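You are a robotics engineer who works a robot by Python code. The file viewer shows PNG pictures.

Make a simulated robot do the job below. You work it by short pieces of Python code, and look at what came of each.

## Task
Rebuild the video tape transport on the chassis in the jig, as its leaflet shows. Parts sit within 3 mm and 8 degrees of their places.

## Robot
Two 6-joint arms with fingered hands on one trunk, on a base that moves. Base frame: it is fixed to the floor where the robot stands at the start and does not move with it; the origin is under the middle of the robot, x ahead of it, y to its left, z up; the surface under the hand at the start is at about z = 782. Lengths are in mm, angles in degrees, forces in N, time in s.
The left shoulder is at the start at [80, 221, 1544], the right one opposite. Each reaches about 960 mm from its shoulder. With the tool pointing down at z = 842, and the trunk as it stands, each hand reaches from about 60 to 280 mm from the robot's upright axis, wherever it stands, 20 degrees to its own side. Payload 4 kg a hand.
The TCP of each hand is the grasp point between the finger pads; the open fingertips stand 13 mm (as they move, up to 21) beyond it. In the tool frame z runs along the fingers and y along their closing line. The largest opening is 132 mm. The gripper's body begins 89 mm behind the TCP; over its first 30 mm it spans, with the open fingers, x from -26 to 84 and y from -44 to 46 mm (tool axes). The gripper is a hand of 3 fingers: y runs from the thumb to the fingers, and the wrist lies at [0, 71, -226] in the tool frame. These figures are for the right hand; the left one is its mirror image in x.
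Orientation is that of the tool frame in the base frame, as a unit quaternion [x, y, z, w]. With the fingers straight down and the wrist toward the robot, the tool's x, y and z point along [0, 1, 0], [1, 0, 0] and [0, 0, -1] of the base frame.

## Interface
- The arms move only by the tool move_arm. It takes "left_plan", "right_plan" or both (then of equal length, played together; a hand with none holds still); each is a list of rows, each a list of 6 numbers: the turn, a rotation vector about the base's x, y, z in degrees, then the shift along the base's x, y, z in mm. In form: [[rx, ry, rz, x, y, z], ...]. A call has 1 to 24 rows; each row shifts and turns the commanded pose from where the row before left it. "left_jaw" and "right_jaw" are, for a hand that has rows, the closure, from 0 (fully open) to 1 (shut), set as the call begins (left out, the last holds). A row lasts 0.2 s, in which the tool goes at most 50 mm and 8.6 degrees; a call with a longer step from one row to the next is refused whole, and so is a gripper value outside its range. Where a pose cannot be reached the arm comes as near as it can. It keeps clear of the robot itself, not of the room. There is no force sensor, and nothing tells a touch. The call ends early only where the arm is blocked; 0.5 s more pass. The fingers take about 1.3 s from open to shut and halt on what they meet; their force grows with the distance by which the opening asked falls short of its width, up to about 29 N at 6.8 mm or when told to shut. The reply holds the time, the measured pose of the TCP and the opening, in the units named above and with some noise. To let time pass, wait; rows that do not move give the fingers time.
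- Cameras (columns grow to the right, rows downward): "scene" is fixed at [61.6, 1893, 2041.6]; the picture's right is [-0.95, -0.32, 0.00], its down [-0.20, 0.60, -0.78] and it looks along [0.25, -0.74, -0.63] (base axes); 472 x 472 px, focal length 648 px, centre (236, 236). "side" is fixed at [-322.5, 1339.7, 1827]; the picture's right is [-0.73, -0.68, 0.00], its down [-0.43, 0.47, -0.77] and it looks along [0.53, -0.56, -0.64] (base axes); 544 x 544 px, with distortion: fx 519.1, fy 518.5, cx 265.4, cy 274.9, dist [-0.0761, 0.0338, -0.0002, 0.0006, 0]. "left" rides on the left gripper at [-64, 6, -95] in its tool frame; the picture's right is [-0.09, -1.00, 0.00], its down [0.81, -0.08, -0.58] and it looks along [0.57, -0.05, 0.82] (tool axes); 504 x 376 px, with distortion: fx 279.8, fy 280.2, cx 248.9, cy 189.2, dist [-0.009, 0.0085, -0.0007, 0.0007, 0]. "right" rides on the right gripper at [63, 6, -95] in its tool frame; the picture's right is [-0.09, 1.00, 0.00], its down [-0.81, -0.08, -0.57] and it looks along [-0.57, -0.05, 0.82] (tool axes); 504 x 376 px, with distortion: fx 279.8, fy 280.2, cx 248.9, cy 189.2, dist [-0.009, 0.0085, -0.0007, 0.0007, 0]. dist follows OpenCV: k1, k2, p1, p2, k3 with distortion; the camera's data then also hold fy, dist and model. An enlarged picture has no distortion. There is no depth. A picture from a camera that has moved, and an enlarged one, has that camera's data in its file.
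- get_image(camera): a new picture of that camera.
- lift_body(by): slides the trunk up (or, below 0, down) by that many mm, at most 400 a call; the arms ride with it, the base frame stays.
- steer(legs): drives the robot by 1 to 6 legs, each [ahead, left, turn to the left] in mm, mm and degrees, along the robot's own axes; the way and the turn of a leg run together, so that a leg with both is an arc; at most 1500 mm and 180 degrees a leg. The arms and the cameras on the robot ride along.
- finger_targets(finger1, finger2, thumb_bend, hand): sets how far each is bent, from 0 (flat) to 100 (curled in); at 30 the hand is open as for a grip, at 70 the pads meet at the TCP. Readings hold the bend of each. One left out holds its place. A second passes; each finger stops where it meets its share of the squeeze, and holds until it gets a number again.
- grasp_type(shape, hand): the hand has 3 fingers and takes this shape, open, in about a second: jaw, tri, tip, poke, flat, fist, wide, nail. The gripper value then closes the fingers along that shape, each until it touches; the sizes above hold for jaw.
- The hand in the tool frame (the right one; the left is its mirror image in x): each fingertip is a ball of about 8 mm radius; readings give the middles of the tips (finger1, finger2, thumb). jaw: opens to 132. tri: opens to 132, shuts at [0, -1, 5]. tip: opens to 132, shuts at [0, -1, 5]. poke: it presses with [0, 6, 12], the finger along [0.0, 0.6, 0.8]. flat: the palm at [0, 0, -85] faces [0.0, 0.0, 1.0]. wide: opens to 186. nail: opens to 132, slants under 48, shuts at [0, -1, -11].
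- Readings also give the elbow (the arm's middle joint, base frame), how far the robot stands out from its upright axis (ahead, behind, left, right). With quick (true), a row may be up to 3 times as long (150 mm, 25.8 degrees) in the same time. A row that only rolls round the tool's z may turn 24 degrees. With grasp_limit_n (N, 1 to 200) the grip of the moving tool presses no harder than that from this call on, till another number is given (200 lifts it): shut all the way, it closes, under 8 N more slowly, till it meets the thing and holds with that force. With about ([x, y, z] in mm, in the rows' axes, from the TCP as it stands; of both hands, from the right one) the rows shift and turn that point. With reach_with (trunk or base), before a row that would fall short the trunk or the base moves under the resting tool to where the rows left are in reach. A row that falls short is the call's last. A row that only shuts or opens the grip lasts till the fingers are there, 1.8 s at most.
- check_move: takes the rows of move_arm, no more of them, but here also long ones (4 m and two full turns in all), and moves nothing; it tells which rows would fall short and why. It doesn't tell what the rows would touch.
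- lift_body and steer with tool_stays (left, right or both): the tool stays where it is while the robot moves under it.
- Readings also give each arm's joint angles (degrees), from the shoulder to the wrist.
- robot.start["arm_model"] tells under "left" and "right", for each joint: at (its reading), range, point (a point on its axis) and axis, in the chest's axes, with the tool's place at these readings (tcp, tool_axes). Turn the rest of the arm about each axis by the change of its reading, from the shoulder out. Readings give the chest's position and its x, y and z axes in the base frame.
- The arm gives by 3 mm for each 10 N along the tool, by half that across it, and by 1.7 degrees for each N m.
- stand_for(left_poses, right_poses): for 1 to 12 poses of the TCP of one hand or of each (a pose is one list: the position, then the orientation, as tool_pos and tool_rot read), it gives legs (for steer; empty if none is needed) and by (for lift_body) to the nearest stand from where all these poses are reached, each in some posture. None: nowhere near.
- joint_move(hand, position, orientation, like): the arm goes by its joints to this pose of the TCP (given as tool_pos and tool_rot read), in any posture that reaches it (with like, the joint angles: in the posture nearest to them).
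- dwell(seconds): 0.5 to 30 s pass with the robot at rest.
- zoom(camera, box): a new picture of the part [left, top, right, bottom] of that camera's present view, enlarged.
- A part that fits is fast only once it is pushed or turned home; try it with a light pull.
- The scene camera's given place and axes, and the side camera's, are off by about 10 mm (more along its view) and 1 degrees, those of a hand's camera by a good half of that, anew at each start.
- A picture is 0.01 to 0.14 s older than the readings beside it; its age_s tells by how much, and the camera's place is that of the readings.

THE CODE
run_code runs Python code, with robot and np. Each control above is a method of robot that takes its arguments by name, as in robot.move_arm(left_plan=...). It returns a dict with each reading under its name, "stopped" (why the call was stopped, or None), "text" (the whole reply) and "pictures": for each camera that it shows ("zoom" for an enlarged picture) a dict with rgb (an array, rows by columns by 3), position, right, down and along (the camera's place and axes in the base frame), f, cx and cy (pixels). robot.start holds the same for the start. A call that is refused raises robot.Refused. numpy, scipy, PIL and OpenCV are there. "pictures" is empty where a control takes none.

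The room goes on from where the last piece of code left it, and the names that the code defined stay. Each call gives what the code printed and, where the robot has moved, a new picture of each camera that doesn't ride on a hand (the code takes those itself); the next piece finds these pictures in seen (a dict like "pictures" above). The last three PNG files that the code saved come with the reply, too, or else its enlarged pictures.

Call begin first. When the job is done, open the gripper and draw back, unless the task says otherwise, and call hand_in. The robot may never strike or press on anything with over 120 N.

Request:
begin()

```text
The code runs in /workdir/runs/start0.
time_s: 0.0
left_tool_pos: [728.2, 222.5, 1021.8]
left_tool_rot: [0.685, 0.685, 0.174, 0.175]
left_gripper_width: 132.1
left_shape: jaw
left_bend: [30.0, 30.0, 30.0]
left_fingertips: [[-11.8, 74.1, 5.7], [12.1, 73.1, 5.4], [0.7, -75.0, 4.9]]
left_joint angles: [0.0, 36.6, 0.0, 58.3, 0.0, -106.0, 0.0]
left_elbow: [334.8, 222.6, 1266.3]
right_tool_pos: [597.1, 65.0, 1020.3]
right_tool_rot: [0.707, 0.707, -0.002, 0.0]
right_gripper_width: 131.9
right_shape: jaw
right_bend: [30.0, 30.0, 30.0]
right_fingertips: [[11.9, 74.6, 5.5], [-11.6, 73.9, 4.9], [0.0, -74.7, 4.5]]
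right_joint angles: [-25.9, 52.1, 0.0, 28.0, 18.1, -115.9, 28.6]
right_elbow: [366.1, -83.7, 1344.0]
trunk travel left (down, up): [-796.0, 44.0]
robot x, y, heading: [-0.3, -1.2, -0.1]
stands out: [807.0, 290.0, 294.0, 315.0]
chest position: [5.8, 1.0, 1543.4]
chest axes: [[1.0, 0.0, -0.0037], [0.0, 1.0, -0.0008], [0.0037, 0.0008, 1.0]]
at 0 s; pictures: scene, side
```

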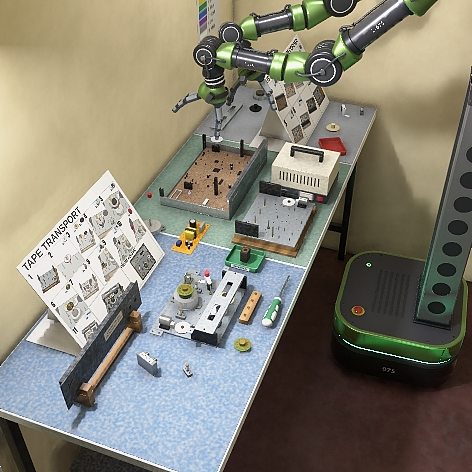

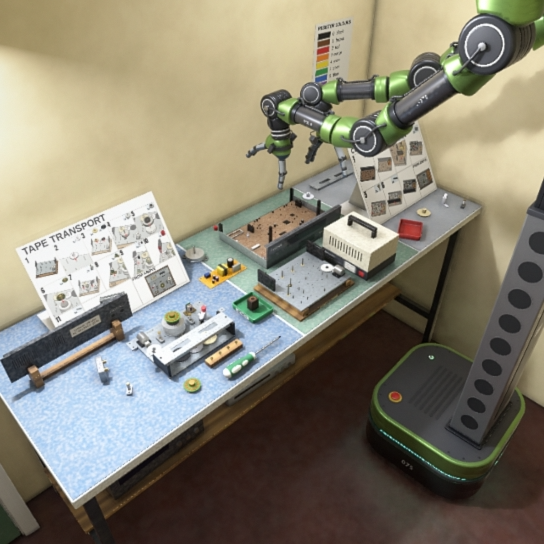

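```python
from PIL import Image
import os
print(robot.start.keys())
def save(p,name):
    Image.fromarray(np.asarray(p['rgb']).astype(np.uint8)).save(name)
r=robot.zoom(camera='side',box=[10,180,200,340]); save(r['pictures']['zoom'],'a.png')
print({k:v for k,v in r['pictures']['zoom'].items() if k!='rgb'}, r['pictures']['zoom']['rgb'].shape)
r=robot.zoom(camera='scene',box=[10,165,175,350]); save(r['pictures']['zoom'],'b.png')
r=robot.zoom(camera='side',box=[90,220,380,420]); save(r['pictures']['zoom'],'c.png')
print(r['text'])
print(robot.start['arm_model'])
```

```text
dict_keys(['stopped', 'text', 'time_s', 'left_tool_pos', 'left_tool_rot', 'left_gripper_width', 'left_shape', 'left_bend', 'left_fingertips', 'left_joint angles', 'left_elbow', 'right_tool_pos', 'right_tool_rot', 'right_gripper_width', 'right_shape', 'right_bend', 'right_fingertips', 'right_joint angles', 'right_elbow', 'trunk travel left (down, up)', 'robot x, y, heading', 'stands out', 'chest position', 'chest axes', 'pictures', 'arm_model'])
{'position': array([-322.5, 1339.7, 1827. ]), 'right': array([-0.7318, -0.6816,  0.    ]), 'down': array([-0.4342,  0.4662, -0.7708]), 'along': array([ 0.5253, -0.564 , -0.6371]), 'f': 1447.4, 'cx': 726.5, 'cy': 314.4, 'age_s': 0.038} (544, 544, 3)
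1.85 times; it has an f, cx and cy of its own
{'left': {'at': [0.0, 36.56, 0.0, 58.25, 0.0, -106.02, 0.0], 'range': [[-107.0, 107.0], [-66.0, 124.0], [0.0, 0.0], [2.0, 147.0], [-164.0, 164.0], [-115.0, 115.0], [-172.0, 172.0]], 'point': [[73.9, 219.5, 104.2], [74.3, 219.5, 0.6], [141.7, 219.6, -89.5], [329.2, 219.8, -277.1], [441.5, 219.8, -305.3], [673.2, 219.8, -284.9], [659.9, 219.8, -353.6]], 'axis': [[-0.0037, -0.0008, 1.0], [0.0, -1.0, -0.0008], [0.0, 0.0, 0.0], [0.0, -1.0, -0.0008], [-0.9962, 0.0001, -0.0876], [0.0, -1.0, -0.0009], [0.1907, -0.0009, 0.9816]], 'slides': [False, False, False, False, False, False, False], 'tcp': [720.8, 220.0, -516.5], 'tool_axes': [[0.0001, 1.0, 0.0009], [0.8746, -0.0005, 0.4849], [0.4849, 0.0007, -0.8746]]}, 'right': {'at': [-25.95, 52.14, 0.0, 28.01, 18.15, -115.9, 28.62], 'range': [[-107.0, 107.0], [-66.0, 124.0], [0.0, 0.0], [2.0, 147.0], [-164.0, 164.0], [-115.0, 115.0], [-172.0, 172.0]], 'point': [[73.9, -222.2, 103.8], [74.3, -222.1, 0.2], [154.4, -183.2, -68.5], [362.2, -82.2, -198.8], [453.6, -37.8, -254.5], [659.7, 62.5, -293.4], [615.1, 62.5, -347.3]], 'axis': [[0.0037, 0.0008, -1.0], [0.4375, -0.8992, 0.0009], [0.0, 0.0, 0.0], [0.4375, -0.8992, 0.0009], [0.8866, 0.4312, -0.1674], [0.369, -0.8775, -0.3062], [-0.6382, 0.0003, -0.7699]], 'slides': [False, False, False, False, False, False, False], 'tcp': [590.4, 62.6, -519.5], 'tool_axes': [[-0.0002, 1.0, 0.0006], [1.0, 0.0002, 0.006], [0.006, 0.0006, -1.0]]}}
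at 0 s; pictures: a.png, b.png, c.png
```

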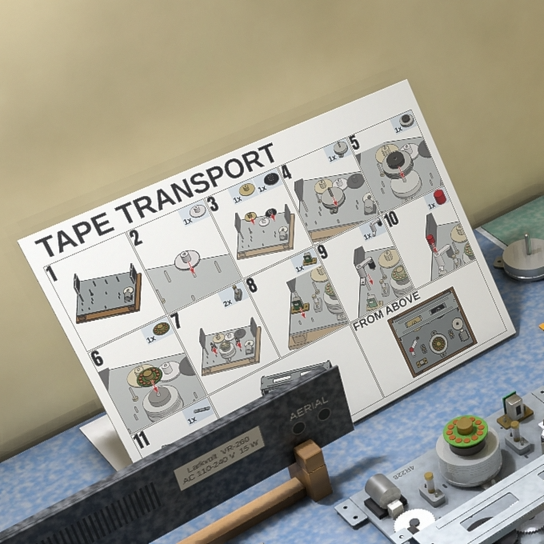

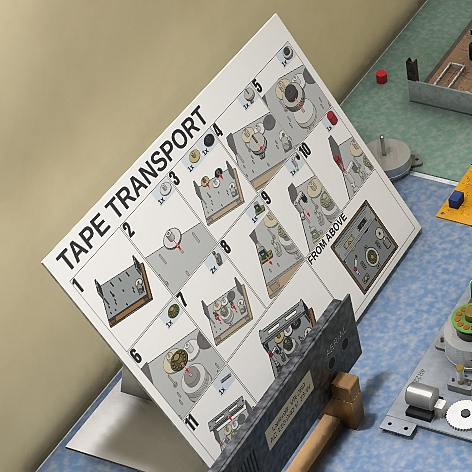

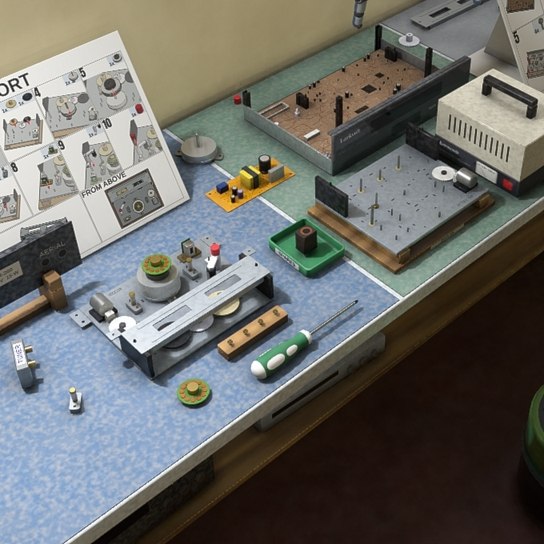

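```python
def Z(cam,box,name):
    r=robot.zoom(camera=cam,box=box); p=r['pictures']['zoom']; save(p,name); return p
def mosaic(ps,name,cols=2):
    ims=[np.asarray(p['rgb'] if isinstance(p,dict) else p).astype(np.uint8) for p in ps]
    h=max(i.shape[0] for i in ims); w=max(i.shape[1] for i in ims)
    rows=(len(ims)+cols-1)//cols
    M=np.zeros((rows*h,cols*w,3),np.uint8)
    for k,i in enumerate(ims):
        M[(k//cols)*h:(k//cols)*h+i.shape[0],(k%cols)*w:(k%cols)*w+i.shape[1]]=i
    Image.fromarray(M).save(name)
def zz(cam,box):
    return robot.zoom(camera=cam,box=box)['pictures']['zoom']
mosaic([zz('side',b) for b in ([20,225,110,315],[80,195,170,285],[40,255,130,345],[105,230,195,320])],'a.png')
mosaic([zz('side',b) for b in ([345,110,445,210],[390,175,480,265],[290,150,380,240],[250,235,360,345])],'b.png')
mosaic([zz('side',b) for b in ([120,290,240,410],[80,340,170,430],[170,230,260,320],[210,180,340,310])],'c.png')
```

```text
at 0 s; pictures: a.png, b.png, c.png
```

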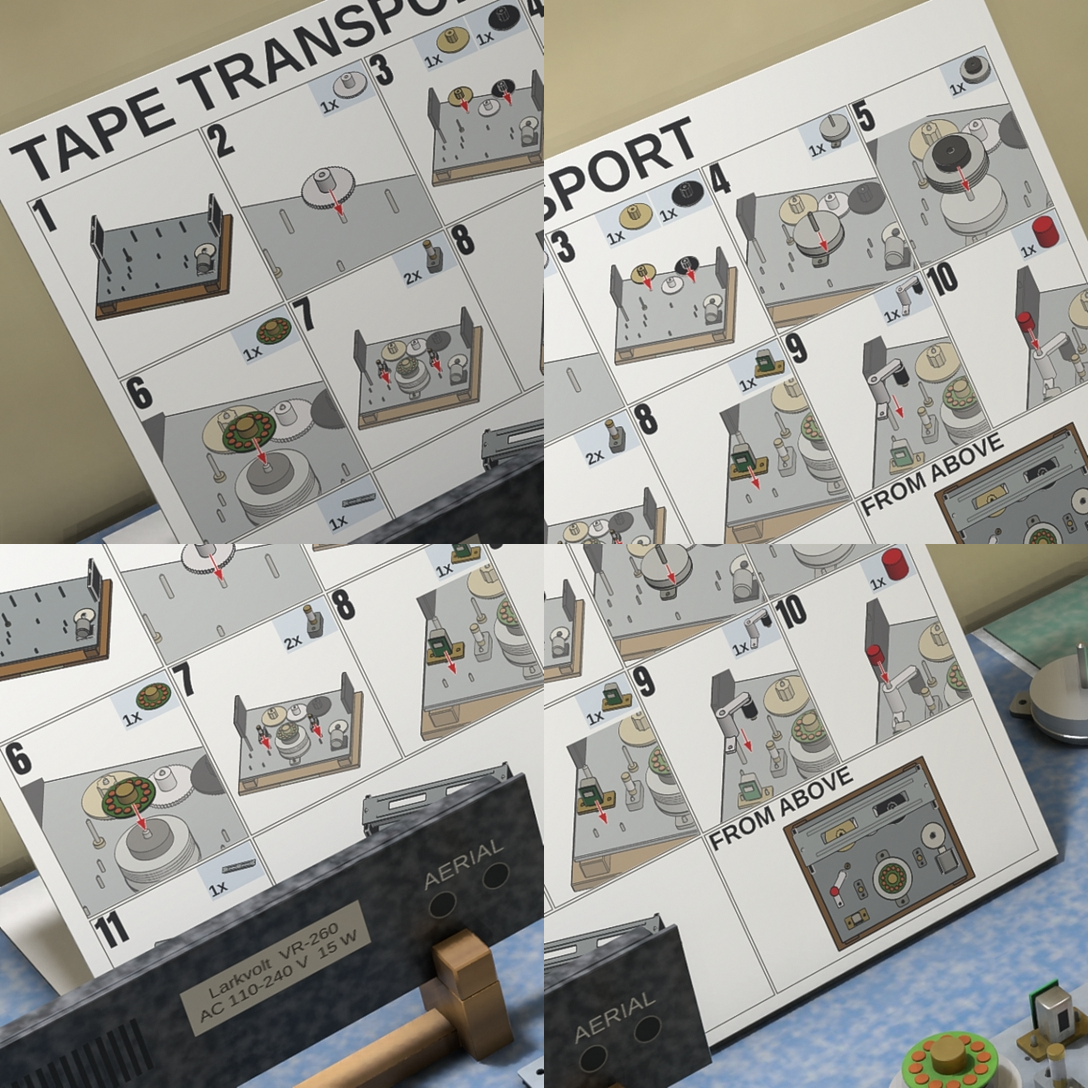

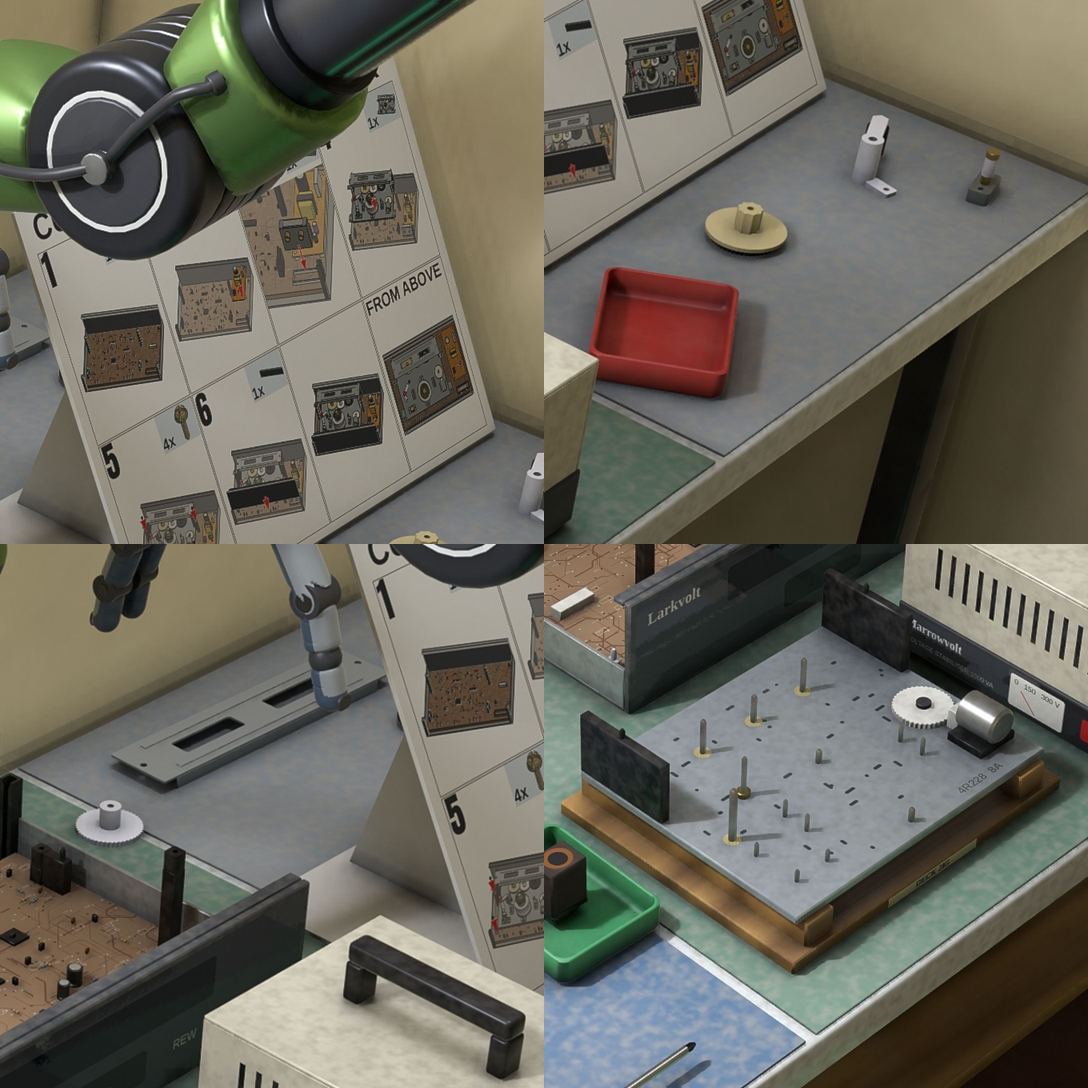

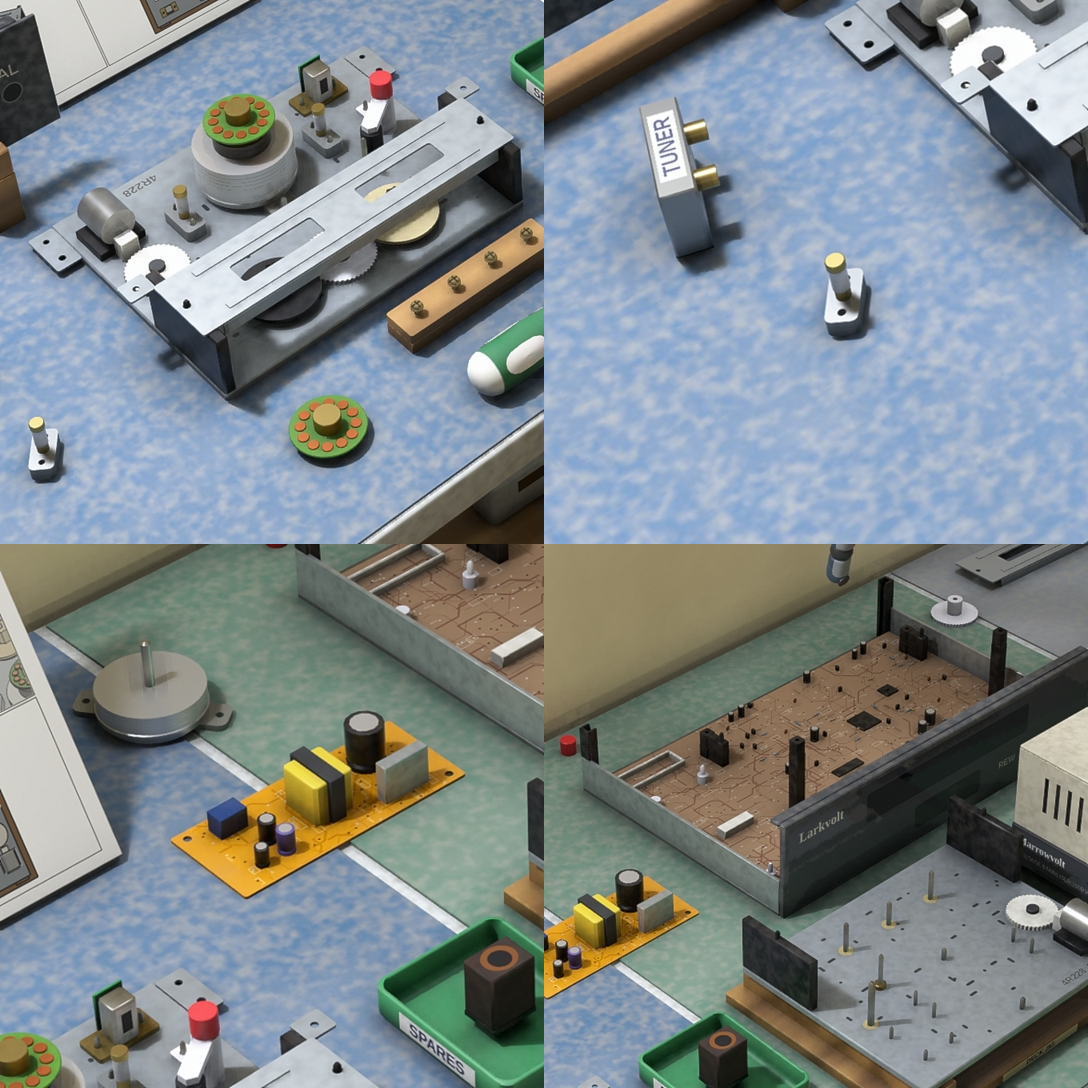

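```python
mosaic([zz('scene',b) for b in ([200,70,290,160],[290,85,380,175],[130,170,220,260],[225,170,325,270])],'a.png')
mosaic([zz('scene',b) for b in ([20,200,110,290],[65,170,145,250],[50,260,130,340],[90,220,170,300])],'b.png')
r=robot.get_image(camera='left'); pl=r['pictures']['left']; r=robot.get_image(camera='right'); pr=r['pictures']['right']
mosaic([pl,pr],'c.png')
print(r['text']); print({k:v for k,v in pr.items() if k!='rgb'})
print({k:v for k,v in robot.start['pictures']['side'].items() if k!='rgb'})
print({k:v for k,v in robot.start['pictures']['scene'].items() if k!='rgb'})
```

```text
taken
{'position': array([ 605.3,  127.1, 1115. ]), 'right': array([ 9.956e-01, -9.320e-02, -6.000e-04]), 'down': array([-0.0758, -0.8138,  0.5762]), 'along': array([-0.0543, -0.5736, -0.8174]), 'f': 279.8, 'cx': 248.9, 'cy': 189.2, 'fy': 280.2, 'dist': array([-0.009 ,  0.0085, -0.0007,  0.0007,  0.    ]), 'model': 'radial', 'age_s': 0.028}
{'position': array([-322.5, 1339.7, 1827. ]), 'right': array([-0.7318, -0.6816,  0.    ]), 'down': array([-0.4342,  0.4662, -0.7708]), 'along': array([ 0.5253, -0.564 , -0.6371]), 'f': 519.1, 'cx': 265.4, 'cy': 274.9, 'fy': 518.5, 'dist': array([-0.0761,  0.0338, -0.0002,  0.0006,  0.    ]), 'model': 'radial', 'age_s': 0.038}
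{'position': array([  61.6, 1893. , 2041.6]), 'right': array([-0.9484, -0.3169,  0.    ]), 'down': array([-0.1995,  0.5971, -0.777 ]), 'along': array([ 0.2463, -0.7369, -0.6295]), 'f': 648.4, 'cx': 236.0, 'cy': 236.0, 'age_s': 0.04}
at 0 s; pictures: a.png, b.png, c.png
```

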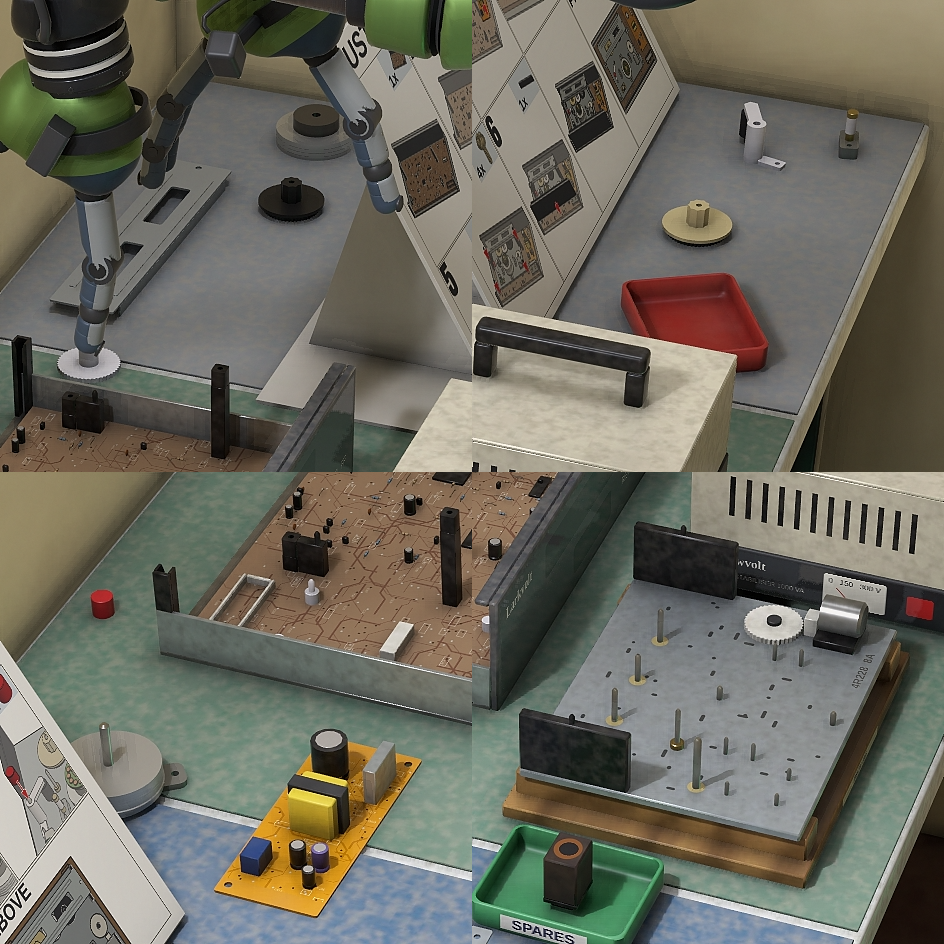

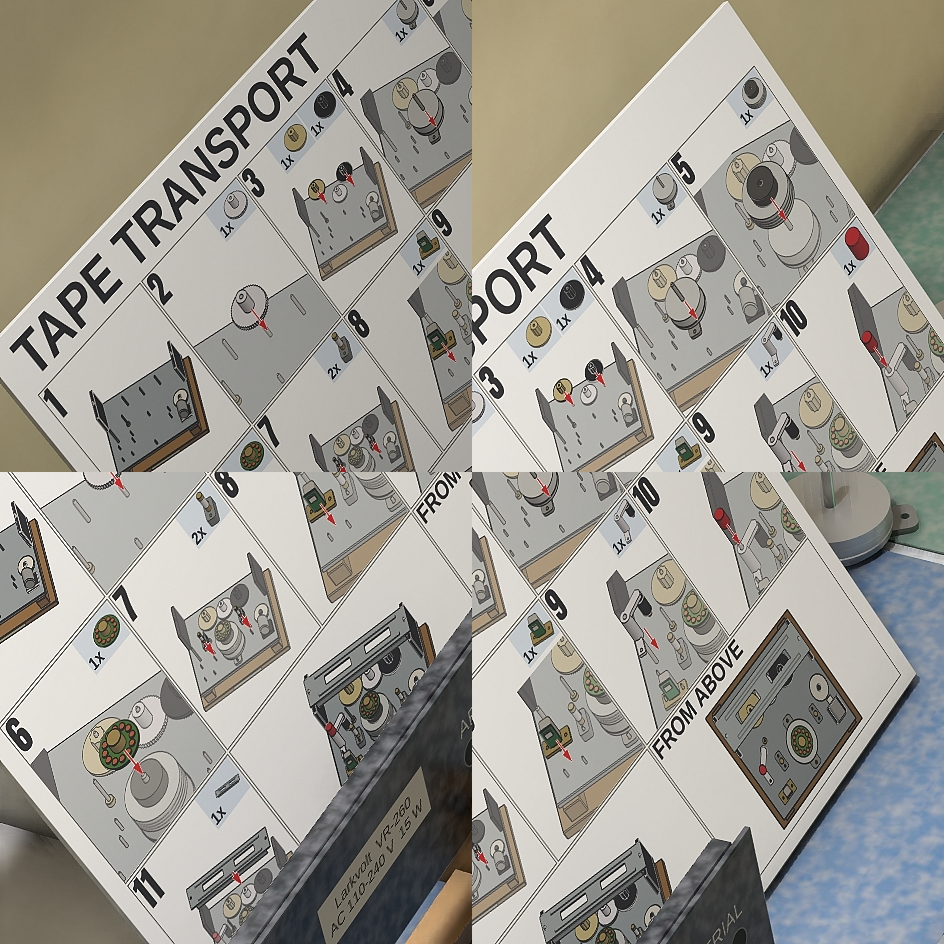

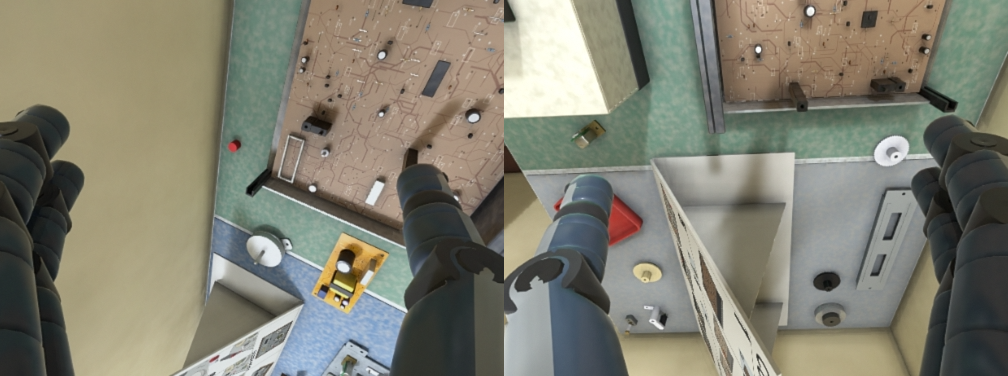

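```python
import cv2
from scipy.spatial.transform import Rotation as Rot
np.set_printoptions(precision=1,suppress=True,linewidth=160)
def Kof(p): return np.array([[p['f'],0,p['cx']],[0,p.get('fy',p['f']),p['cy']],[0,0,1.]])
def Rof(p): return np.array([p['right'],p['down'],p['along']],float).T
def ray(p,u,v):
    if 'dist' in p:
        x,y=cv2.undistortPoints(np.array([[[u,v]]],float),Kof(p),np.array(p['dist'],float))[0,0]
    else:
        x=(u-p['cx'])/p['f']; y=(v-p['cy'])/p.get('fy',p['f'])
    d=Rof(p)@np.array([x,y,1.]); return d/np.linalg.norm(d)
def onz(p,u,v,z=782):
    d=ray(p,u,v); o=np.array(p['position'],float); return o+d*(z-o[2])/d[2]
def proj(p,P):
    P=np.atleast_2d(np.array(P,float)); q=(P-np.array(p['position']))@np.linalg.inv(Rof(p)).T
    uv,_=cv2.projectPoints(q,np.zeros(3),np.zeros(3),Kof(p),np.array(p.get('dist',np.zeros(5)),float))
    return uv[:,0,:].squeeze()
def tri(obs):
    A=np.zeros((3,3));b=np.zeros(3)
    for p,u,v in obs:
        d=ray(p,u,v);M=np.eye(3)-np.outer(d,d);A+=M;b+=M@np.array(p['position'],float)
    X=np.linalg.solve(A,b)
    res=[np.linalg.norm(np.cross(ray(p,u,v),X-np.array(p['position']))) for p,u,v in obs]
    return X,np.array(res)
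S=robot.start['pictures']['side']; C=robot.start['pictures']['scene']
for n,(u,v) in dict(stator=(193,385),guide1=(129,391),lowdrum=(195,256),cap=(215,228),gear=(308,196),beige=(423,213),pinch=(444,203),guide2=(463,206),jigFL=(301,321),jigFR=(353,283),jigBL=(254,288),tabFL=(75,505),tabFR=(481,207),tabmid=(305,335),leafR=(190,280)).items():
    print(n,onz(S,u,v))
for n,(u,v) in dict(gear=(217,139),black=(255,109),upper=(260,96),lowdrum=(150,226),cap=(149,196),stator=(243,345),guide1=(188,372),beige=(333,128),pinch=(344,114),guide2=(362,114)).items():
    print('C',n,onz(C,u,v))
for n,(u,v) in dict(head=(85,135),gear=(387,151),black=(322,281),upper=(326,315),beige=(143,272),pinch=(152,316),guide2=(127,321),br1=(395,190),br2=(366,288),leafA=(149,162),leafB=(290,154),leafC=(283,325)).items():
    print('R',n,onz(pr,u,v))
for n,(u,v) in dict(cap=(234,146),lowdrum=(265,247)).items():
    print('L',n,onz(pl,u,v))
```

```text
stator [375.2 858.8 782. ]
guide1 [477.7 981.8 782. ]
lowdrum [776.7 501.5 782. ]
cap [848.7 345.1 782. ]
gear [746.2 -50.4 782. ]
beige [ 356.5 -250.6  782. ]
pinch [ 333.  -370.3  782. ]
guide2 [ 269.  -401.4  782. ]
jigFL [323.8 496.7 782. ]
jigFR [313. 258. 782.]
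jigBL [521.7 484.6 782. ]
tabFL [ 315.7 1237.9  782. ]
tabFR [ 214.9 -443.2  782. ]
tabmid [280.1 531.5 782. ]
leafR [694.6 593.7 782. ]
C gear [ 807.5 -111.9  782. ]
C black [ 741.4 -384.8  782. ]
C upper [ 755.2 -500.9  782. ]
C lowdrum [826.9 456.8 782. ]
C cap [897.3 309.3 782. ]
C stator [397.2 832.5 782. ]
C guide1 [498.2 958.1 782. ]
C beige [ 408.3 -333.   782. ]
C pinch [ 389.6 -457.9  782. ]
C guide2 [ 321.  -480.8  782. ]
R head [381.3  -2.4 782. ]
R gear [771.6 -61.9 782. ]
R black [ 701.3 -331.3  782. ]
R upper [ 716.4 -448.9  782. ]
R beige [ 371.  -274.5  782. ]
R pinch [ 344.6 -418.9  782. ]
R guide2 [ 284.1 -433.4  782. ]
R br1 [ 795.4 -127.9  782. ]
R br2 [ 787.6 -361.2  782. ]
R leafA [451.6 -48.8 782. ]
R leafB [643.3 -54.4 782. ]
R leafC [ 624.1 -480.3  782. ]
L cap [871.6 343.9 782. ]
L lowdrum [797.  512.5 782. ]
at 0 s; pictures: none, as the robot has not moved
```

```python
import time,datetime
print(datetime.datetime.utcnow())
L=[]
for i in range(6):
    r=robot.dwell(seconds=0.5)
    print(r['time_s'],r['left_tool_pos'],r['left_tool_rot'],r['right_tool_pos'],r['right_tool_rot'],r['robot x, y, heading'],r['chest position'])
r=robot.get_image(camera='left'); print(r.keys()); 
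for i in range(4):
    p=robot.get_image(camera='left')['pictures']['left']; print(p['position'],p['along'].tolist(),p['right'].tolist())
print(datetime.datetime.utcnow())
print([m for m in dir(robot) if not m.startswith('_')])
```

```text
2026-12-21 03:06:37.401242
0.5 [727.8, 222.7, 1021.6] [0.686, 0.685, 0.173, 0.174] [597.2, 64.7, 1020.6] [0.707, 0.707, -0.002, -0.001] [-0.3, -1.2, -0.1] [5.8, 1.0, 1543.4]
1.0 [727.7, 222.7, 1021.5] [0.686, 0.685, 0.173, 0.174] [597.2, 64.7, 1020.7] [0.707, 0.707, -0.002, -0.001] [-0.3, -1.2, -0.1] [5.8, 1.0, 1543.4]
1.5 [727.7, 222.7, 1021.6] [0.686, 0.685, 0.173, 0.174] [597.2, 64.7, 1020.7] [0.707, 0.707, -0.002, -0.001] [-0.3, -1.2, -0.1] [5.8, 1.0, 1543.4]
2.0 [727.7, 222.7, 1021.6] [0.686, 0.685, 0.173, 0.174] [597.2, 64.7, 1020.7] [0.707, 0.707, -0.002, -0.001] [-0.3, -1.2, -0.1] [5.8, 1.0, 1543.4]
2.5 [727.7, 222.7, 1021.6] [0.686, 0.685, 0.173, 0.174] [597.2, 64.7, 1020.7] [0.707, 0.707, -0.002, -0.001] [-0.3, -1.2, -0.1] [5.8, 1.0, 1543.4]
3.1 [727.7, 222.7, 1021.6] [0.686, 0.685, 0.173, 0.174] [597.2, 64.7, 1020.7] [0.707, 0.707, -0.002, -0.001] [-0.3, -1.2, -0.1] [5.8, 1.0, 1543.4]
dict_keys(['stopped', 'text', 'taken', 'pictures'])
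[ 688.8  158.9 1107.7] [0.3435, 0.5705, -0.746] [-0.8754, -0.0933, -0.4744]
[ 688.8  158.9 1107.7] [0.3435, 0.5705, -0.746] [-0.8754, -0.0933, -0.4744]
[ 688.8  158.9 1107.7] [0.3435, 0.5705, -0.746] [-0.8754, -0.0933, -0.4744]
[ 688.8  158.9 1107.7] [0.3435, 0.5705, -0.746] [-0.8754, -0.0933, -0.4744]
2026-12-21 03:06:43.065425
['Refused', 'start']
at 3 s; pictures: scene, side
```

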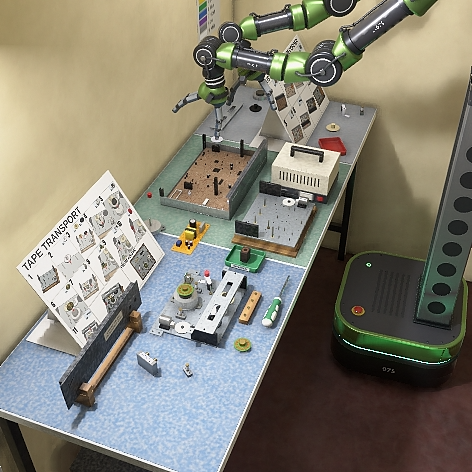

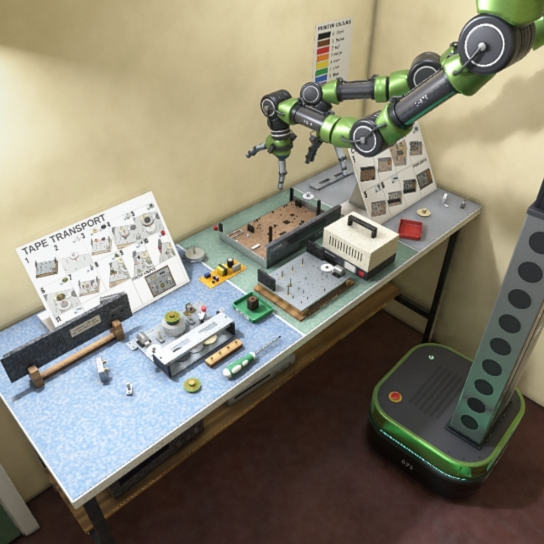

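```python
from scipy.optimize import least_squares
import pickle
AM=robot.start['arm_model']
st=r=robot.dwell(seconds=0.5)
R0=np.array([[0,1,0],[1,0,0],[0,0,-1.]]).T
def Rz(a): return Rot.from_euler('z',a,degrees=True).as_matrix()
def Rx(a): return Rot.from_euler('x',a,degrees=True).as_matrix()
def Ry(a): return Rot.from_euler('y',a,degrees=True).as_matrix()
def RD(yaw,tx=0,ty=0): return Rz(yaw)@R0@Rx(tx)@Ry(ty)
def rod(ax,a):
    x,y,z=ax; K=np.array([[0,-z,y],[z,0,-x],[-y,x,0]]); a=np.radians(a)
    return np.eye(3)+np.sin(a)*K+(1-np.cos(a))*K@K
JI=[0,1,3,4,5,6]
def fk(h,q,full=False):
    m=AM[h];Rm=np.eye(3);t=np.zeros(3);pts=[]
    for i in JI:
        ax=np.array(m['axis'][i]);ax=ax/np.linalg.norm(ax);pt=np.array(m['point'][i])
        pts.append(Rm@pt+t)
        Ri=rod(ax,q[i]-m['at'][i]); t=t+Rm@(pt-Ri@pt); Rm=Rm@Ri
    P=Rm@np.array(m['tcp'])+t; Rt=Rm@np.array(m['tool_axes']).T
    return (P,Rt,np.array(pts)) if full else (P,Rt)
def chest(s=None):
    s=s or st
    return np.array(s['chest position']),np.array(s['chest axes']).T
def ik(h,P,Rt,q0=None,ch=None):
    cp,cR=ch if ch is not None else chest()
    Pl=cR.T@(np.array(P,float)-cp);Rl=cR.T@Rt
    q0=np.array(q0 if q0 is not None else st[h+'_joint angles'],float)
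    rg=np.array(AM[h]['range'])[JI]
    def f(x):
        q=np.zeros(7);q[JI]=x;p,Rr=fk(h,q)
        return np.r_[p-Pl,200*Rot.from_matrix(Rr@Rl.T).as_rotvec()]
    o=least_squares(f,np.clip(q0[JI],rg[:,0]+.01,rg[:,1]-.01),bounds=(rg[:,0],rg[:,1]),max_nfev=40)
    q=np.zeros(7);q[JI]=o.x
    return q,np.linalg.norm(o.fun)
def pose(h,s=None):
    s=s or st
    return np.array(s[h+'_tool_pos'],float),Rot.from_quat(s[h+'_tool_rot']).as_matrix()
for h in('left','right'):
    cp,cR=chest();p,Rr=fk(h,st[h+'_joint angles']);print(cR@p+cp,pose(h)[0])
for dz in (0,-100,-200,-300):
  for by in (0,150):
    ch=(np.array([5.8,by,1543+dz]),np.eye(3))
    for yaw in (0,45,90,-45,-90,-135):
        q,e=ik('left',[420,375,830],RD(yaw),ch=ch)
        print(dz,by,yaw,q,round(e,1))
```

```text
[ 724.   220.6 1023.7] [ 727.8  222.7 1021.6]
[ 594.9   62.7 1022.3] [ 597.2   64.7 1020.7]
0 0 0 [  20.8   12.7    0.    61.1  -14.2 -111.5  -21.5] 0.0
0 0 45 [  27.8   13.     0.    60.6   11.8 -112.1   17.8] 0.0
0 0 90 [ 33.7   7.2   0.   68.3  32.7 -99.   54.7] 0.0
0 0 -45 [ 15.1   6.5   0.   69.3 -34.2 -97.1 -58. ] 0.0
0 0 -90 [ 14.   -2.2   0.   79.4 -41.2 -71.4 -92.4] 0.0
0 0 -135 [  20.1   -8.6    0.    85.8  -23.6  -42.6 -142.6] 0.0
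0 150 0 [   0.7    7.5    0.    67.7   -0.5 -115.    -0.8] 2.4
0 150 45 [   8.1    4.8    0.    71.3   24.1 -108.6   38. ] 0.0
0 150 90 [ 12.6  -2.5   0.   79.7  38.9 -88.3  72.3] 0.0
0 150 -45 [  -6.6    4.6    0.    71.6  -24.8 -108.   -39.4] 0.0
0 150 -90 [-11.   -2.9   0.   80.1 -39.1 -87.3 -73.6] 0.0
0 150 -135 [  -8.8  -10.8    0.    87.9  -37.9  -57.4 -110.8] 0.0
-100 0 0 [  22.1    1.9    0.    88.6  -16.3 -115.   -28.3] 52.0
-100 0 45 [  26.7    1.7    0.    88.6   13.6 -115.    23.7] 55.4
-100 0 90 [  33.7    3.9    0.    89.5   35.7 -113.8   65.2] 0.0
-100 0 -45 [  15.1    3.2    0.    90.3  -36.9 -111.6  -68.6] 0.0
-100 0 -90 [  14.    -5.     0.    99.3  -38.8  -84.5 -103.7] 0.0
-100 0 -135 [  20.   -11.4    0.   105.4  -18.6  -58.3 -150.4] 0.0
-100 150 0 [   0.8   -5.3    0.    95.8   -0.5 -115.    -1. ] 64.2
-100 150 45 [   6.6   -2.8    0.    95.3   26.8 -115.    47.5] 32.3
-100 150 90 [  12.6   -5.3    0.    99.6   39.8 -101.5   83.2] 0.0
-100 150 -45 [  -5.1   -2.6    0.    95.3  -27.5 -115.   -49. ] 30.0
-100 150 -90 [ -11.    -5.7    0.    99.9  -39.8 -100.5  -84.5] 0.0
-100 150 -135 [  -8.8  -13.7    0.   107.4  -33.2  -71.  -121.6] 0.0
-200 0 0 [  23.2   -6.6    0.   111.3  -18.3 -115.   -33.9] 100.4
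-200 0 45 [  25.7   -7.1    0.   111.4   15.3 -115.    28.4] 104.1
-200 0 90 [  32.1   -0.5    0.   108.9   38.7 -115.    76.6] 40.4
-200 0 -45 [  16.4    0.1    0.   108.7  -40.1 -115.   -80.1] 32.4
-200 0 -90 [  14.    -3.3    0.   114.3  -39.   -97.6 -114.2] 0.0
-200 0 -135 [  20.    -9.7    0.   120.6  -16.4  -74.5 -155.9] 0.0
-200 150 0 [   0.9  -14.2    0.   117.6   -0.6 -115.    -1.2] 110.9
-200 150 45 [   4.8   -9.4    0.   116.    29.3 -115.    56.1] 76.9
-200 150 90 [  12.6   -3.6    0.   114.6   43.4 -114.1   94.8] 0.0
-200 150 -45 [  -3.3   -9.2    0.   115.9  -30.1 -115.   -57.9] 74.4
-200 150 -90 [ -10.9   -3.9    0.   115.   -43.2 -113.1  -96.1] 0.0
-200 150 -135 [  -8.8  -12.     0.   122.8  -31.3  -85.4 -130.9] 0.0
-300 0 0 [  23.8  -11.3    0.   128.3  -20.7 -115.   -39. ] 142.9
-300 0 45 [  25.1  -12.1    0.   128.6   17.3 -115.    32.7] 146.8
-300 0 90 [  31.9   -1.9    0.   124.4   43.4 -115.    87. ] 80.7
-300 0 -45 [  16.6   -1.1    0.   124.1  -44.6 -115.   -90.9] 72.5
-300 0 -90 [  14.     3.1    0.   125.4  -41.9 -110.9 -125.8] 0.0
-300 0 -135 [  20.    -2.9    0.   132.2  -15.8  -92.2 -161. ] 0.0
-300 150 0 [   0.9  -20.1    0.   134.6   -0.7 -115.    -1.4] 152.7
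-300 150 45 [   3.9  -12.8    0.   132.4   32.5 -115.    63.8] 117.4
-300 150 90 [  11.6   -3.5    0.   129.4   46.5 -115.   106.5] 37.4
-300 150 -45 [  -2.4  -12.4    0.   132.3  -33.3 -115.   -65.8] 114.9
-300 150 -90 [ -10.    -3.3    0.   129.5  -46.5 -115.  -107.8] 34.1
-300 150 -135 [  -8.8   -5.1    0.   134.5  -31.8 -101.3 -140.6] 0.0
at 4 s; pictures: scene, side
```

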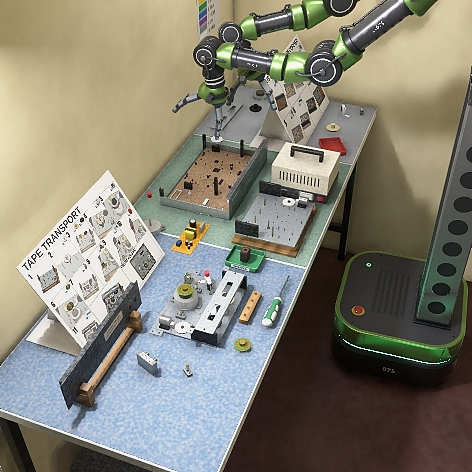

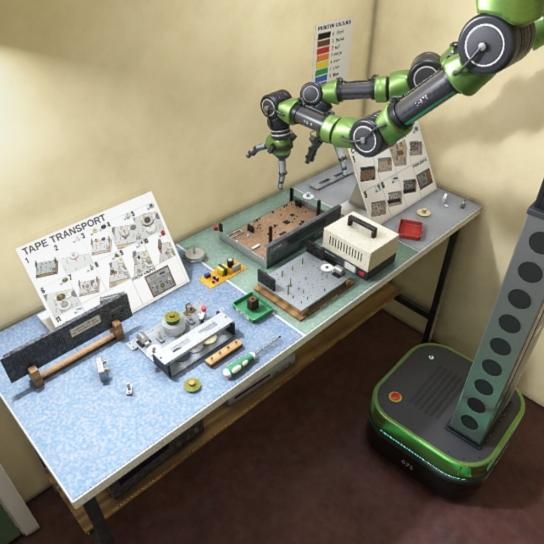

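```python
print(tri([(S,15,263),(C,24,256)]),tri([(S,152,192),(C,107,170)]),tri([(S,189,281),(C,165,256)]))
def upd(r):
    global st
    if 'left_tool_pos' in r: st=r
    if r.get('stopped'): print('STOPPED:',r['stopped'])
    return r
def rows_to(P0,R0_,P,Rt,step=35,rstep=7):
    d=np.array(P,float)-P0; rv=Rot.from_matrix(Rt@R0_.T).as_rotvec(degrees=True)
    n=int(max(1,np.ceil(np.linalg.norm(d)/step),np.ceil(np.linalg.norm(rv)/rstep)))
    return [list(map(float,np.r_[rv/n,d/n]))]*n
def play(h,rows,jaw=None,**kw):
    r=None
    for i in range(0,len(rows),24):
        a={h+'_plan':rows[i:i+24]}
        if jaw is not None: a[h+'_jaw']=jaw
        r=upd(robot.move_arm(**a,**kw))
        if r.get('stopped'): print(r['text'][:600]); break
    return r
def pathcheck(h,P,Rt,n=8):
    P0,Ra=pose(h); rv=Rot.from_matrix(Rt@Ra.T).as_rotvec(); q=st[h+'_joint angles']; worst=0
    for k in range(1,n+1):
        q,e=ik(h,P0+(np.array(P)-P0)*k/n,Rot.from_rotvec(rv*k/n).as_matrix()@Ra,q); worst=max(worst,e)
    return worst,q
def goto(h,P,Rt=None,step=35,rstep=7,chk=True,tol=6,**kw):
    P0,Ra=pose(h)
    if Rt is None: Rt=Ra
    if chk:
        w,q=pathcheck(h,P,Rt)
        if w>tol: raise Exception(f'unreachable {w:.1f} {q}')
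    r=play(h,rows_to(P0,Ra,P,Rt,step,rstep),**kw)
    P1,R1=pose(h); e=np.array(P)-P1; er=Rot.from_matrix(Rt@R1.T).as_rotvec(degrees=True)
    if r.get('stopped') or np.linalg.norm(e)>6: raise Exception(f'off by {e} {er} '+r['text'][:500])
    return e,er
def shot(h,box=None):
    p=(robot.zoom(camera=h,box=[float(b) for b in box])['pictures']['zoom'] if box is not None else robot.get_image(camera=h)['pictures'][h])
    p['cam']=h
    if h in('left','right'): p['P'],p['R']=pose(h); p['q']=st[h+'_joint angles']
    return p
print(goto('left',[600,330,1030],RD(-45,0,0)@Rx(10)))
print(goto('left',[430,375,980],RD(-90)))
p=shot('left'); z=shot('left',[130,60,370,240]); 
print(st['text']); print(z['rgb'].shape,z['f'])
save(p,'a.png'); save(z,'b.png')
```

```text
(array([ 849.9, 1011.7, 1056.5]), array([38.1, 38.1])) (array([ 896.1,  546.8, 1015.1]), array([15., 15.])) (array([723.5, 574.1, 765.5]), array([12.5, 12.5]))
Traceback (most recent call last):
  File "code7", line 40, in <module>
    print(goto('left',[600,330,1030],RD(-45,0,0)@Rx(10)))
          ~~~~^^^^^^^^^^^^^^^^^^^^^^^^^^^^^^^^^^^^^^^^^^
  File "code7", line 30, in goto
    if w>tol: raise Exception(f'unreachable {w:.1f} {q}')
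              ^^^^^^^^^^^^^^^^^^^^^^^^^^^^^^^^^^^^^^^^^^^
Exception: unreachable 30.2 [   3.4   47.8    0.    31.4  -39.6 -115.   -55.7]
at 4 s; pictures: none, as the robot has not moved
```

```python
print(goto('left',[560,340,1020],Ry(-20)@RD(-60)))
print(goto('left',[430,375,980],RD(-90)))
p=shot('left'); z=shot('left',[130,60,370,240]); 
print(st['text']); print(z['rgb'].shape,z['f'])
save(p,'a.png'); save(z,'b.png')
```

```text
(array([ 0.5,  2.4, -0.5]), array([0.2, 0.2, 0.1]))
(array([0.4, 0.6, 0.2]), array([-0.1, -0.2,  0.2]))
time_s: 8.3
left_tool_pos: [429.6, 374.4, 979.8]
left_tool_rot: [1.0, -0.002, -0.002, -0.001]
left_gripper_width: 132.1
left_shape: jaw
left_bend: [30.0, 30.0, 30.0]
left_fingertips: [[-11.8, 74.1, 5.7], [12.1, 73.1, 5.4], [0.7, -75.0, 4.9]]
left_joint angles: [13.2, -3.6, 0.0, 106.5, -38.8, -91.4, -108.3]
left_elbow: [94.9, 221.1, 1167.9]
right_tool_pos: [596.8, 64.7, 1020.9]
right_tool_rot: [0.707, 0.707, -0.002, 0.0]
right_gripper_width: 131.9
right_shape: jaw
right_bend: [30.0, 30.0, 30.0]
right_fingertips: [[11.9, 74.6, 5.5], [-11.6, 73.9, 4.9], [0.0, -74.7, 4.5]]
right_joint angles: [-25.9, 52.8, 0.0, 26.5, 18.0, -115.3, 28.4]
right_elbow: [369.2, -81.3, 1348.7]
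left joints allow a turn about the tool's z of: [60.0, -30.0]
trunk travel left (down, up): [-796.0, 44.0]
robot x, y, heading: [-0.3, -1.2, -0.1]
stands out: [734.0, 290.0, 461.0, 315.0]
chest position: [4.3, 2.1, 1544.3]
chest axes: [[1.0, 0.0, -0.0025], [0.0, 1.0, -0.001], [0.0025, 0.001, 1.0]]
(376, 504, 3) 584.5
at 8 s; pictures: scene, side, a.png, b.png
```

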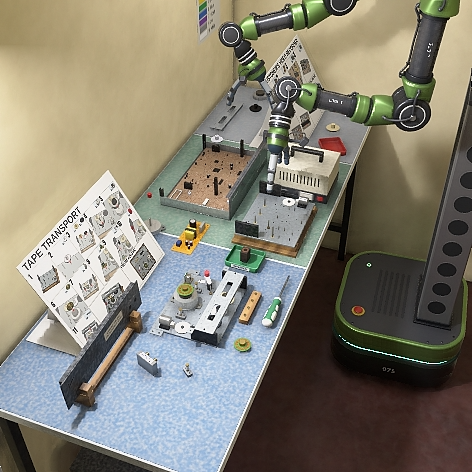

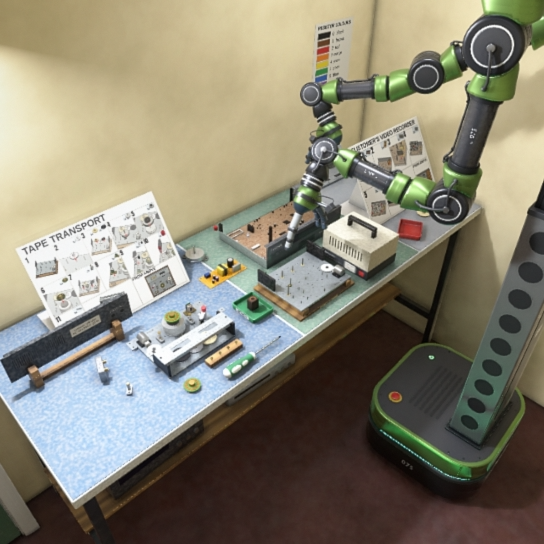

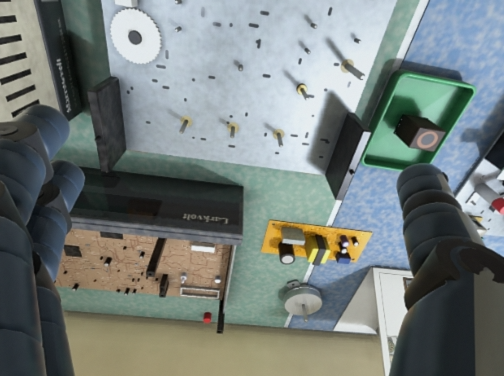

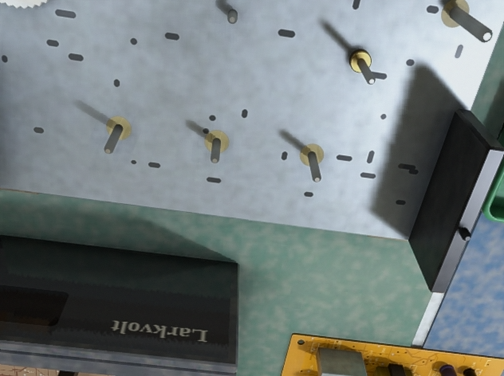

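```python
CAMP={'left':np.array([-64,6,-95.]),'right':np.array([63,6,-95.])}
CAMA={'left':np.array([0.57,-0.05,0.82]),'right':np.array([-0.57,-0.05,0.82])}
def lookpose(h,T,Rt,d):
    a=Rt@CAMA[h]; a/=np.linalg.norm(a)
    return np.array(T,float)-a*d-Rt@CAMP[h]
def zbox(h,T,mag):
    p=shot(h); u,v=proj(corr(p),T); w=504/mag;hh=376/mag
    u=np.clip(u,w/2,504-w/2); v=np.clip(v,hh/2,376-hh/2)
    return [u-w/2,v-hh/2,u+w/2,v+hh/2]
CAL={'left':np.zeros(6),'right':np.zeros(6)}
def corr(p,c=None):
    if p.get('corrected') : return p
    if c is None: c=CAL.get(p.get('cam'),np.zeros(6))
    Rc=Rof(p); U,_,Vt=np.linalg.svd(Rc); Rc=U@Vt
    q=dict(p); q['position']=np.array(p['position'])+Rc@c[3:6]
    Rn=Rc@Rot.from_rotvec(c[:3],degrees=True).as_matrix()
    q['right'],q['down'],q['along']=Rn.T; q['corrected']=True
    return q
def look(h,T,mag): return shot(h,zbox(h,T,mag))
T=[410,375,805]
poses=[]
for yaw,ty,tx,d in [(-90,0,0,290),(-90,-20,0,260),(-110,-10,10,270),(-70,-10,0,270),(-45,-10,10,290),(-20,-15,20,290),(0,-15,20,290),(30,-15,15,280),(60,-10,10,280),(90,0,0,280),(90,-20,0,250)]:
    Rt=RD(yaw,tx,ty); P=lookpose('left',T,Rt,d); q,e=ik('left',P,Rt)
    print(yaw,ty,tx,P,Rt[:,2],Rt@CAMA['left'],q,round(e,1)); poses.append((P,Rt))
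```

```text
-90 0 0 [308.7 366.5 947.8] [ 0.  0. -1.] [ 0.6  0.1 -0.8] [  17.9  -21.6    0.   116.5  -38.1  -82.5 -107. ] 0.0
-90 -20 0 [371.3 368.  944.9] [-0.3 -0.  -0.9] [ 0.3  0.1 -1. ] [  11.6   -0.7    0.    95.   -44.  -100.4 -114.9] 0.0
-110 -10 10 [336.6 368.  941.7] [-0.1  0.2 -1. ] [ 0.5  0.1 -0.9] [   7.   -18.6    0.   110.1  -49.3  -77.8 -114.9] 0.0
-70 -10 0 [350.  345.2 945.1] [-0.2 -0.1 -1. ] [ 0.4  0.2 -0.9] [  12.    -6.5    0.   102.7  -40.4 -107.6  -94.4] 0.0
-45 -10 10 [382.3 296.6 959.4] [-0.2 -0.  -1. ] [ 0.2  0.4 -0.9] [   6.6   -3.6    0.    98.   -37.2 -115.   -70.3] 59.9
-20 -15 20 [449.4 295.8 956.4] [-0.4 -0.1 -0.9] [-0.2  0.4 -0.9] [   9.3   50.5    0.     2.   -16.  -115.   -32.9] 41.2
0 -15 20 [474.1 314.1 956.4] [-0.3 -0.3 -0.9] [-0.4  0.3 -0.9] [  15.9   51.9    0.     2.    -3.  -115.   -20.1] 31.8
30 -15 15 [480.1 349.1 952.4] [-0.1 -0.3 -0.9] [-0.4  0.1 -0.9] [  26.6   52.2    0.     2.    15.1 -115.    -2.9] 32.0
60 -10 10 [488.2 368.9 950.5] [ 0.1 -0.2 -1. ] [-0.5  0.  -0.9] [  30.1   15.2    0.    72.4   36.9 -115.    39.5] 45.3
90 0 0 [505.6 383.  939.6] [ 0.  0. -1.] [-0.6 -0.  -0.8] [  28.5   16.5    0.    74.6 -143.4  108.9 -111.8] 0.0
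90 -20 0 [446.2 381.5 935.2] [ 0.3 -0.  -0.9] [-0.3 -0.  -1. ] [  38.5   -1.7    0.    94.4 -136.9  103.3 -129.5] 0.0
at 8 s; pictures: none, as the robot has not moved
```

```python
rng=np.random.default_rng(1)
cands=[(-90,0,0,290),(-90,-20,0,260),(-115,-15,0,265),(-135,-10,-10,290),(-150,0,0,300),(-125,10,10,320),(-90,0,15,290),(-90,-10,-20,280),(-65,0,-15,290),(-45,0,-20,300),(-20,5,-20,310),(0,5,-25,320),(-70,10,0,320)]
poses=[]
for yaw,ty,tx,d in cands:
    Rt=RD(yaw,tx,ty); P=lookpose('left',T,Rt,d); q,e=ik('left',P,Rt)
    print(yaw,ty,tx,P,Rt[:,2],Rt@CAMA['left'],q,round(e,1)); poses.append((P,Rt))
print(tri([(S,347,219),(C,293,148)]),tri([(S,376,232),(C,322,155)]))
```

```text
-90 0 0 [308.7 366.5 947.8] [ 0.  0. -1.] [ 0.6  0.1 -0.8] [  17.9  -21.6    0.   116.5  -38.1  -82.5 -107. ] 0.0
-90 -20 0 [371.3 368.  944.9] [-0.3 -0.  -0.9] [ 0.3  0.1 -1. ] [  11.6   -0.7    0.    95.   -44.  -100.4 -114.9] 0.0
-115 -15 0 [359.4 390.6 945.7] [-0.2  0.1 -1. ] [ 0.3 -0.1 -0.9] [  14.8  -10.4    0.   105.8  -39.2  -79.2 -133.4] 0.0
-135 -10 -10 [370.5 441.5 962.3] [-0.2  0.  -1. ] [ 0.2 -0.4 -0.9] [  29.8   -5.9    0.   106.5  -15.8  -73.5 -168.4] 0.0
-150 0 0 [348.7 463.2 956. ] [ 0.  0. -1.] [ 0.3 -0.5 -0.8] [  33.5  -15.4    0.   111.9  -11.2  -55.1 -172. ] 47.9
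-125 10 10 [270.6 430.  945.4] [ 0.2  0.  -1. ] [ 0.7 -0.3 -0.7] [  50.3  -32.4    0.   119.6    1.9  -36.6 -172. ] 11.3
-90 0 15 [308.7 329.8 940.8] [-0.   0.3 -1. ] [ 0.6  0.3 -0.8] [ -4.6 -22.9   0.  111.9 -54.9 -93.2 -86.6] 0.0
-90 -10 -20 [339.2 418.5 947.9] [-0.2 -0.3 -0.9] [ 0.4 -0.3 -0.9] [  34.6   -2.8    0.   101.2  -21.2  -92.9 -131.8] 0.0
-65 0 -15 [306.  358.2 945.2] [ 0.1 -0.2 -1. ] [ 0.6  0.1 -0.8] [ 28.9 -18.    0.  115.2 -25.1 -94.9 -96.6] 0.0
-45 0 -20 [303.8 329.9 950. ] [ 0.2 -0.2 -0.9] [ 0.6  0.2 -0.8] [  28.1  -20.8    0.   118.1  -19.6 -102.6  -76.5] 0.0
-20 5 -20 [327.4 270.8 948.1] [ 0.3 -0.  -0.9] [ 0.4  0.5 -0.7] [   8.4  -22.7    0.   118.9  -13.8 -111.8  -29.3] 0.0
0 5 -25 [352.9 242.4 951. ] [ 0.4  0.1 -0.9] [ 0.3  0.6 -0.7] [   0.3  -21.3    0.   118.1   -4.2 -111.9    1.4] 0.0
-70 10 0 [276.5 315.8 949.3] [ 0.2  0.1 -1. ] [ 0.6  0.3 -0.7] [  4.5 -30.5   0.  121.7 -41.  -93.5 -72.6] 0.0
(array([458. , 107.4, 909.1]), array([23.3, 23.3])) (array([367.6,  66.8, 878.1]), array([21.8, 21.8]))
at 8 s; pictures: none, as the robot has not moved
```

```python
calL=[]
for i in [0,1,2,3,7,8,9,10,12,6]:
    P,Rt=poses[i]
    e=goto('left',P,Rt)
    upd(robot.dwell(seconds=0.5))
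    p=look('left',T,2.0); calL.append(p); print(i,e,st['chest position'])
mosaic(calL,'a.png',3)
```

```text
0 (array([-0. , -1.7,  0.4]), array([ 0.1,  0. , -0.3])) [3.5, 1.5, 1543.4]
1 (array([-1.4,  1.1, -0.9]), array([-0.1,  0.3,  0.2])) [5.2, 0.7, 1543.3]
2 (array([1.1, 0.5, 1.2]), array([ 0.2, -0.1, -0.5])) [2.6, 1.8, 1543.5]
3 (array([ 0.9,  1.3, -0.4]), array([0.1, 0.1, 0.4])) [2.9, 2.2, 1543.5]
7 (array([-0.3, -2.7,  0.8]), array([ 0.1, -0.5, -0.3])) [2.8, 2.2, 1543.5]
8 (array([-0.3,  1.2, -0.3]), array([ 0.1,  0.3, -0.2])) [2.1, 1.5, 1543.0]
9 (array([-0.4, -1. ,  1.1]), array([-0.4, -0.4,  0. ])) [2.1, 1.5, 1543.0]
10 (array([-1.8,  1.6,  0.2]), array([-0.3, -0. ,  0. ])) [2.1, 1.4, 1543.0]
12 (array([ 1. , -0.4, -1.7]), array([ 0.1,  0.2, -0.1])) [1.7, 1.4, 1543.0]
6 (array([ 0.3, -1.2,  1.5]), array([ 0.1, -0.2, -0.1])) [4.0, 2.1, 1544.8]
at 28 s; pictures: scene, side, a.png
```

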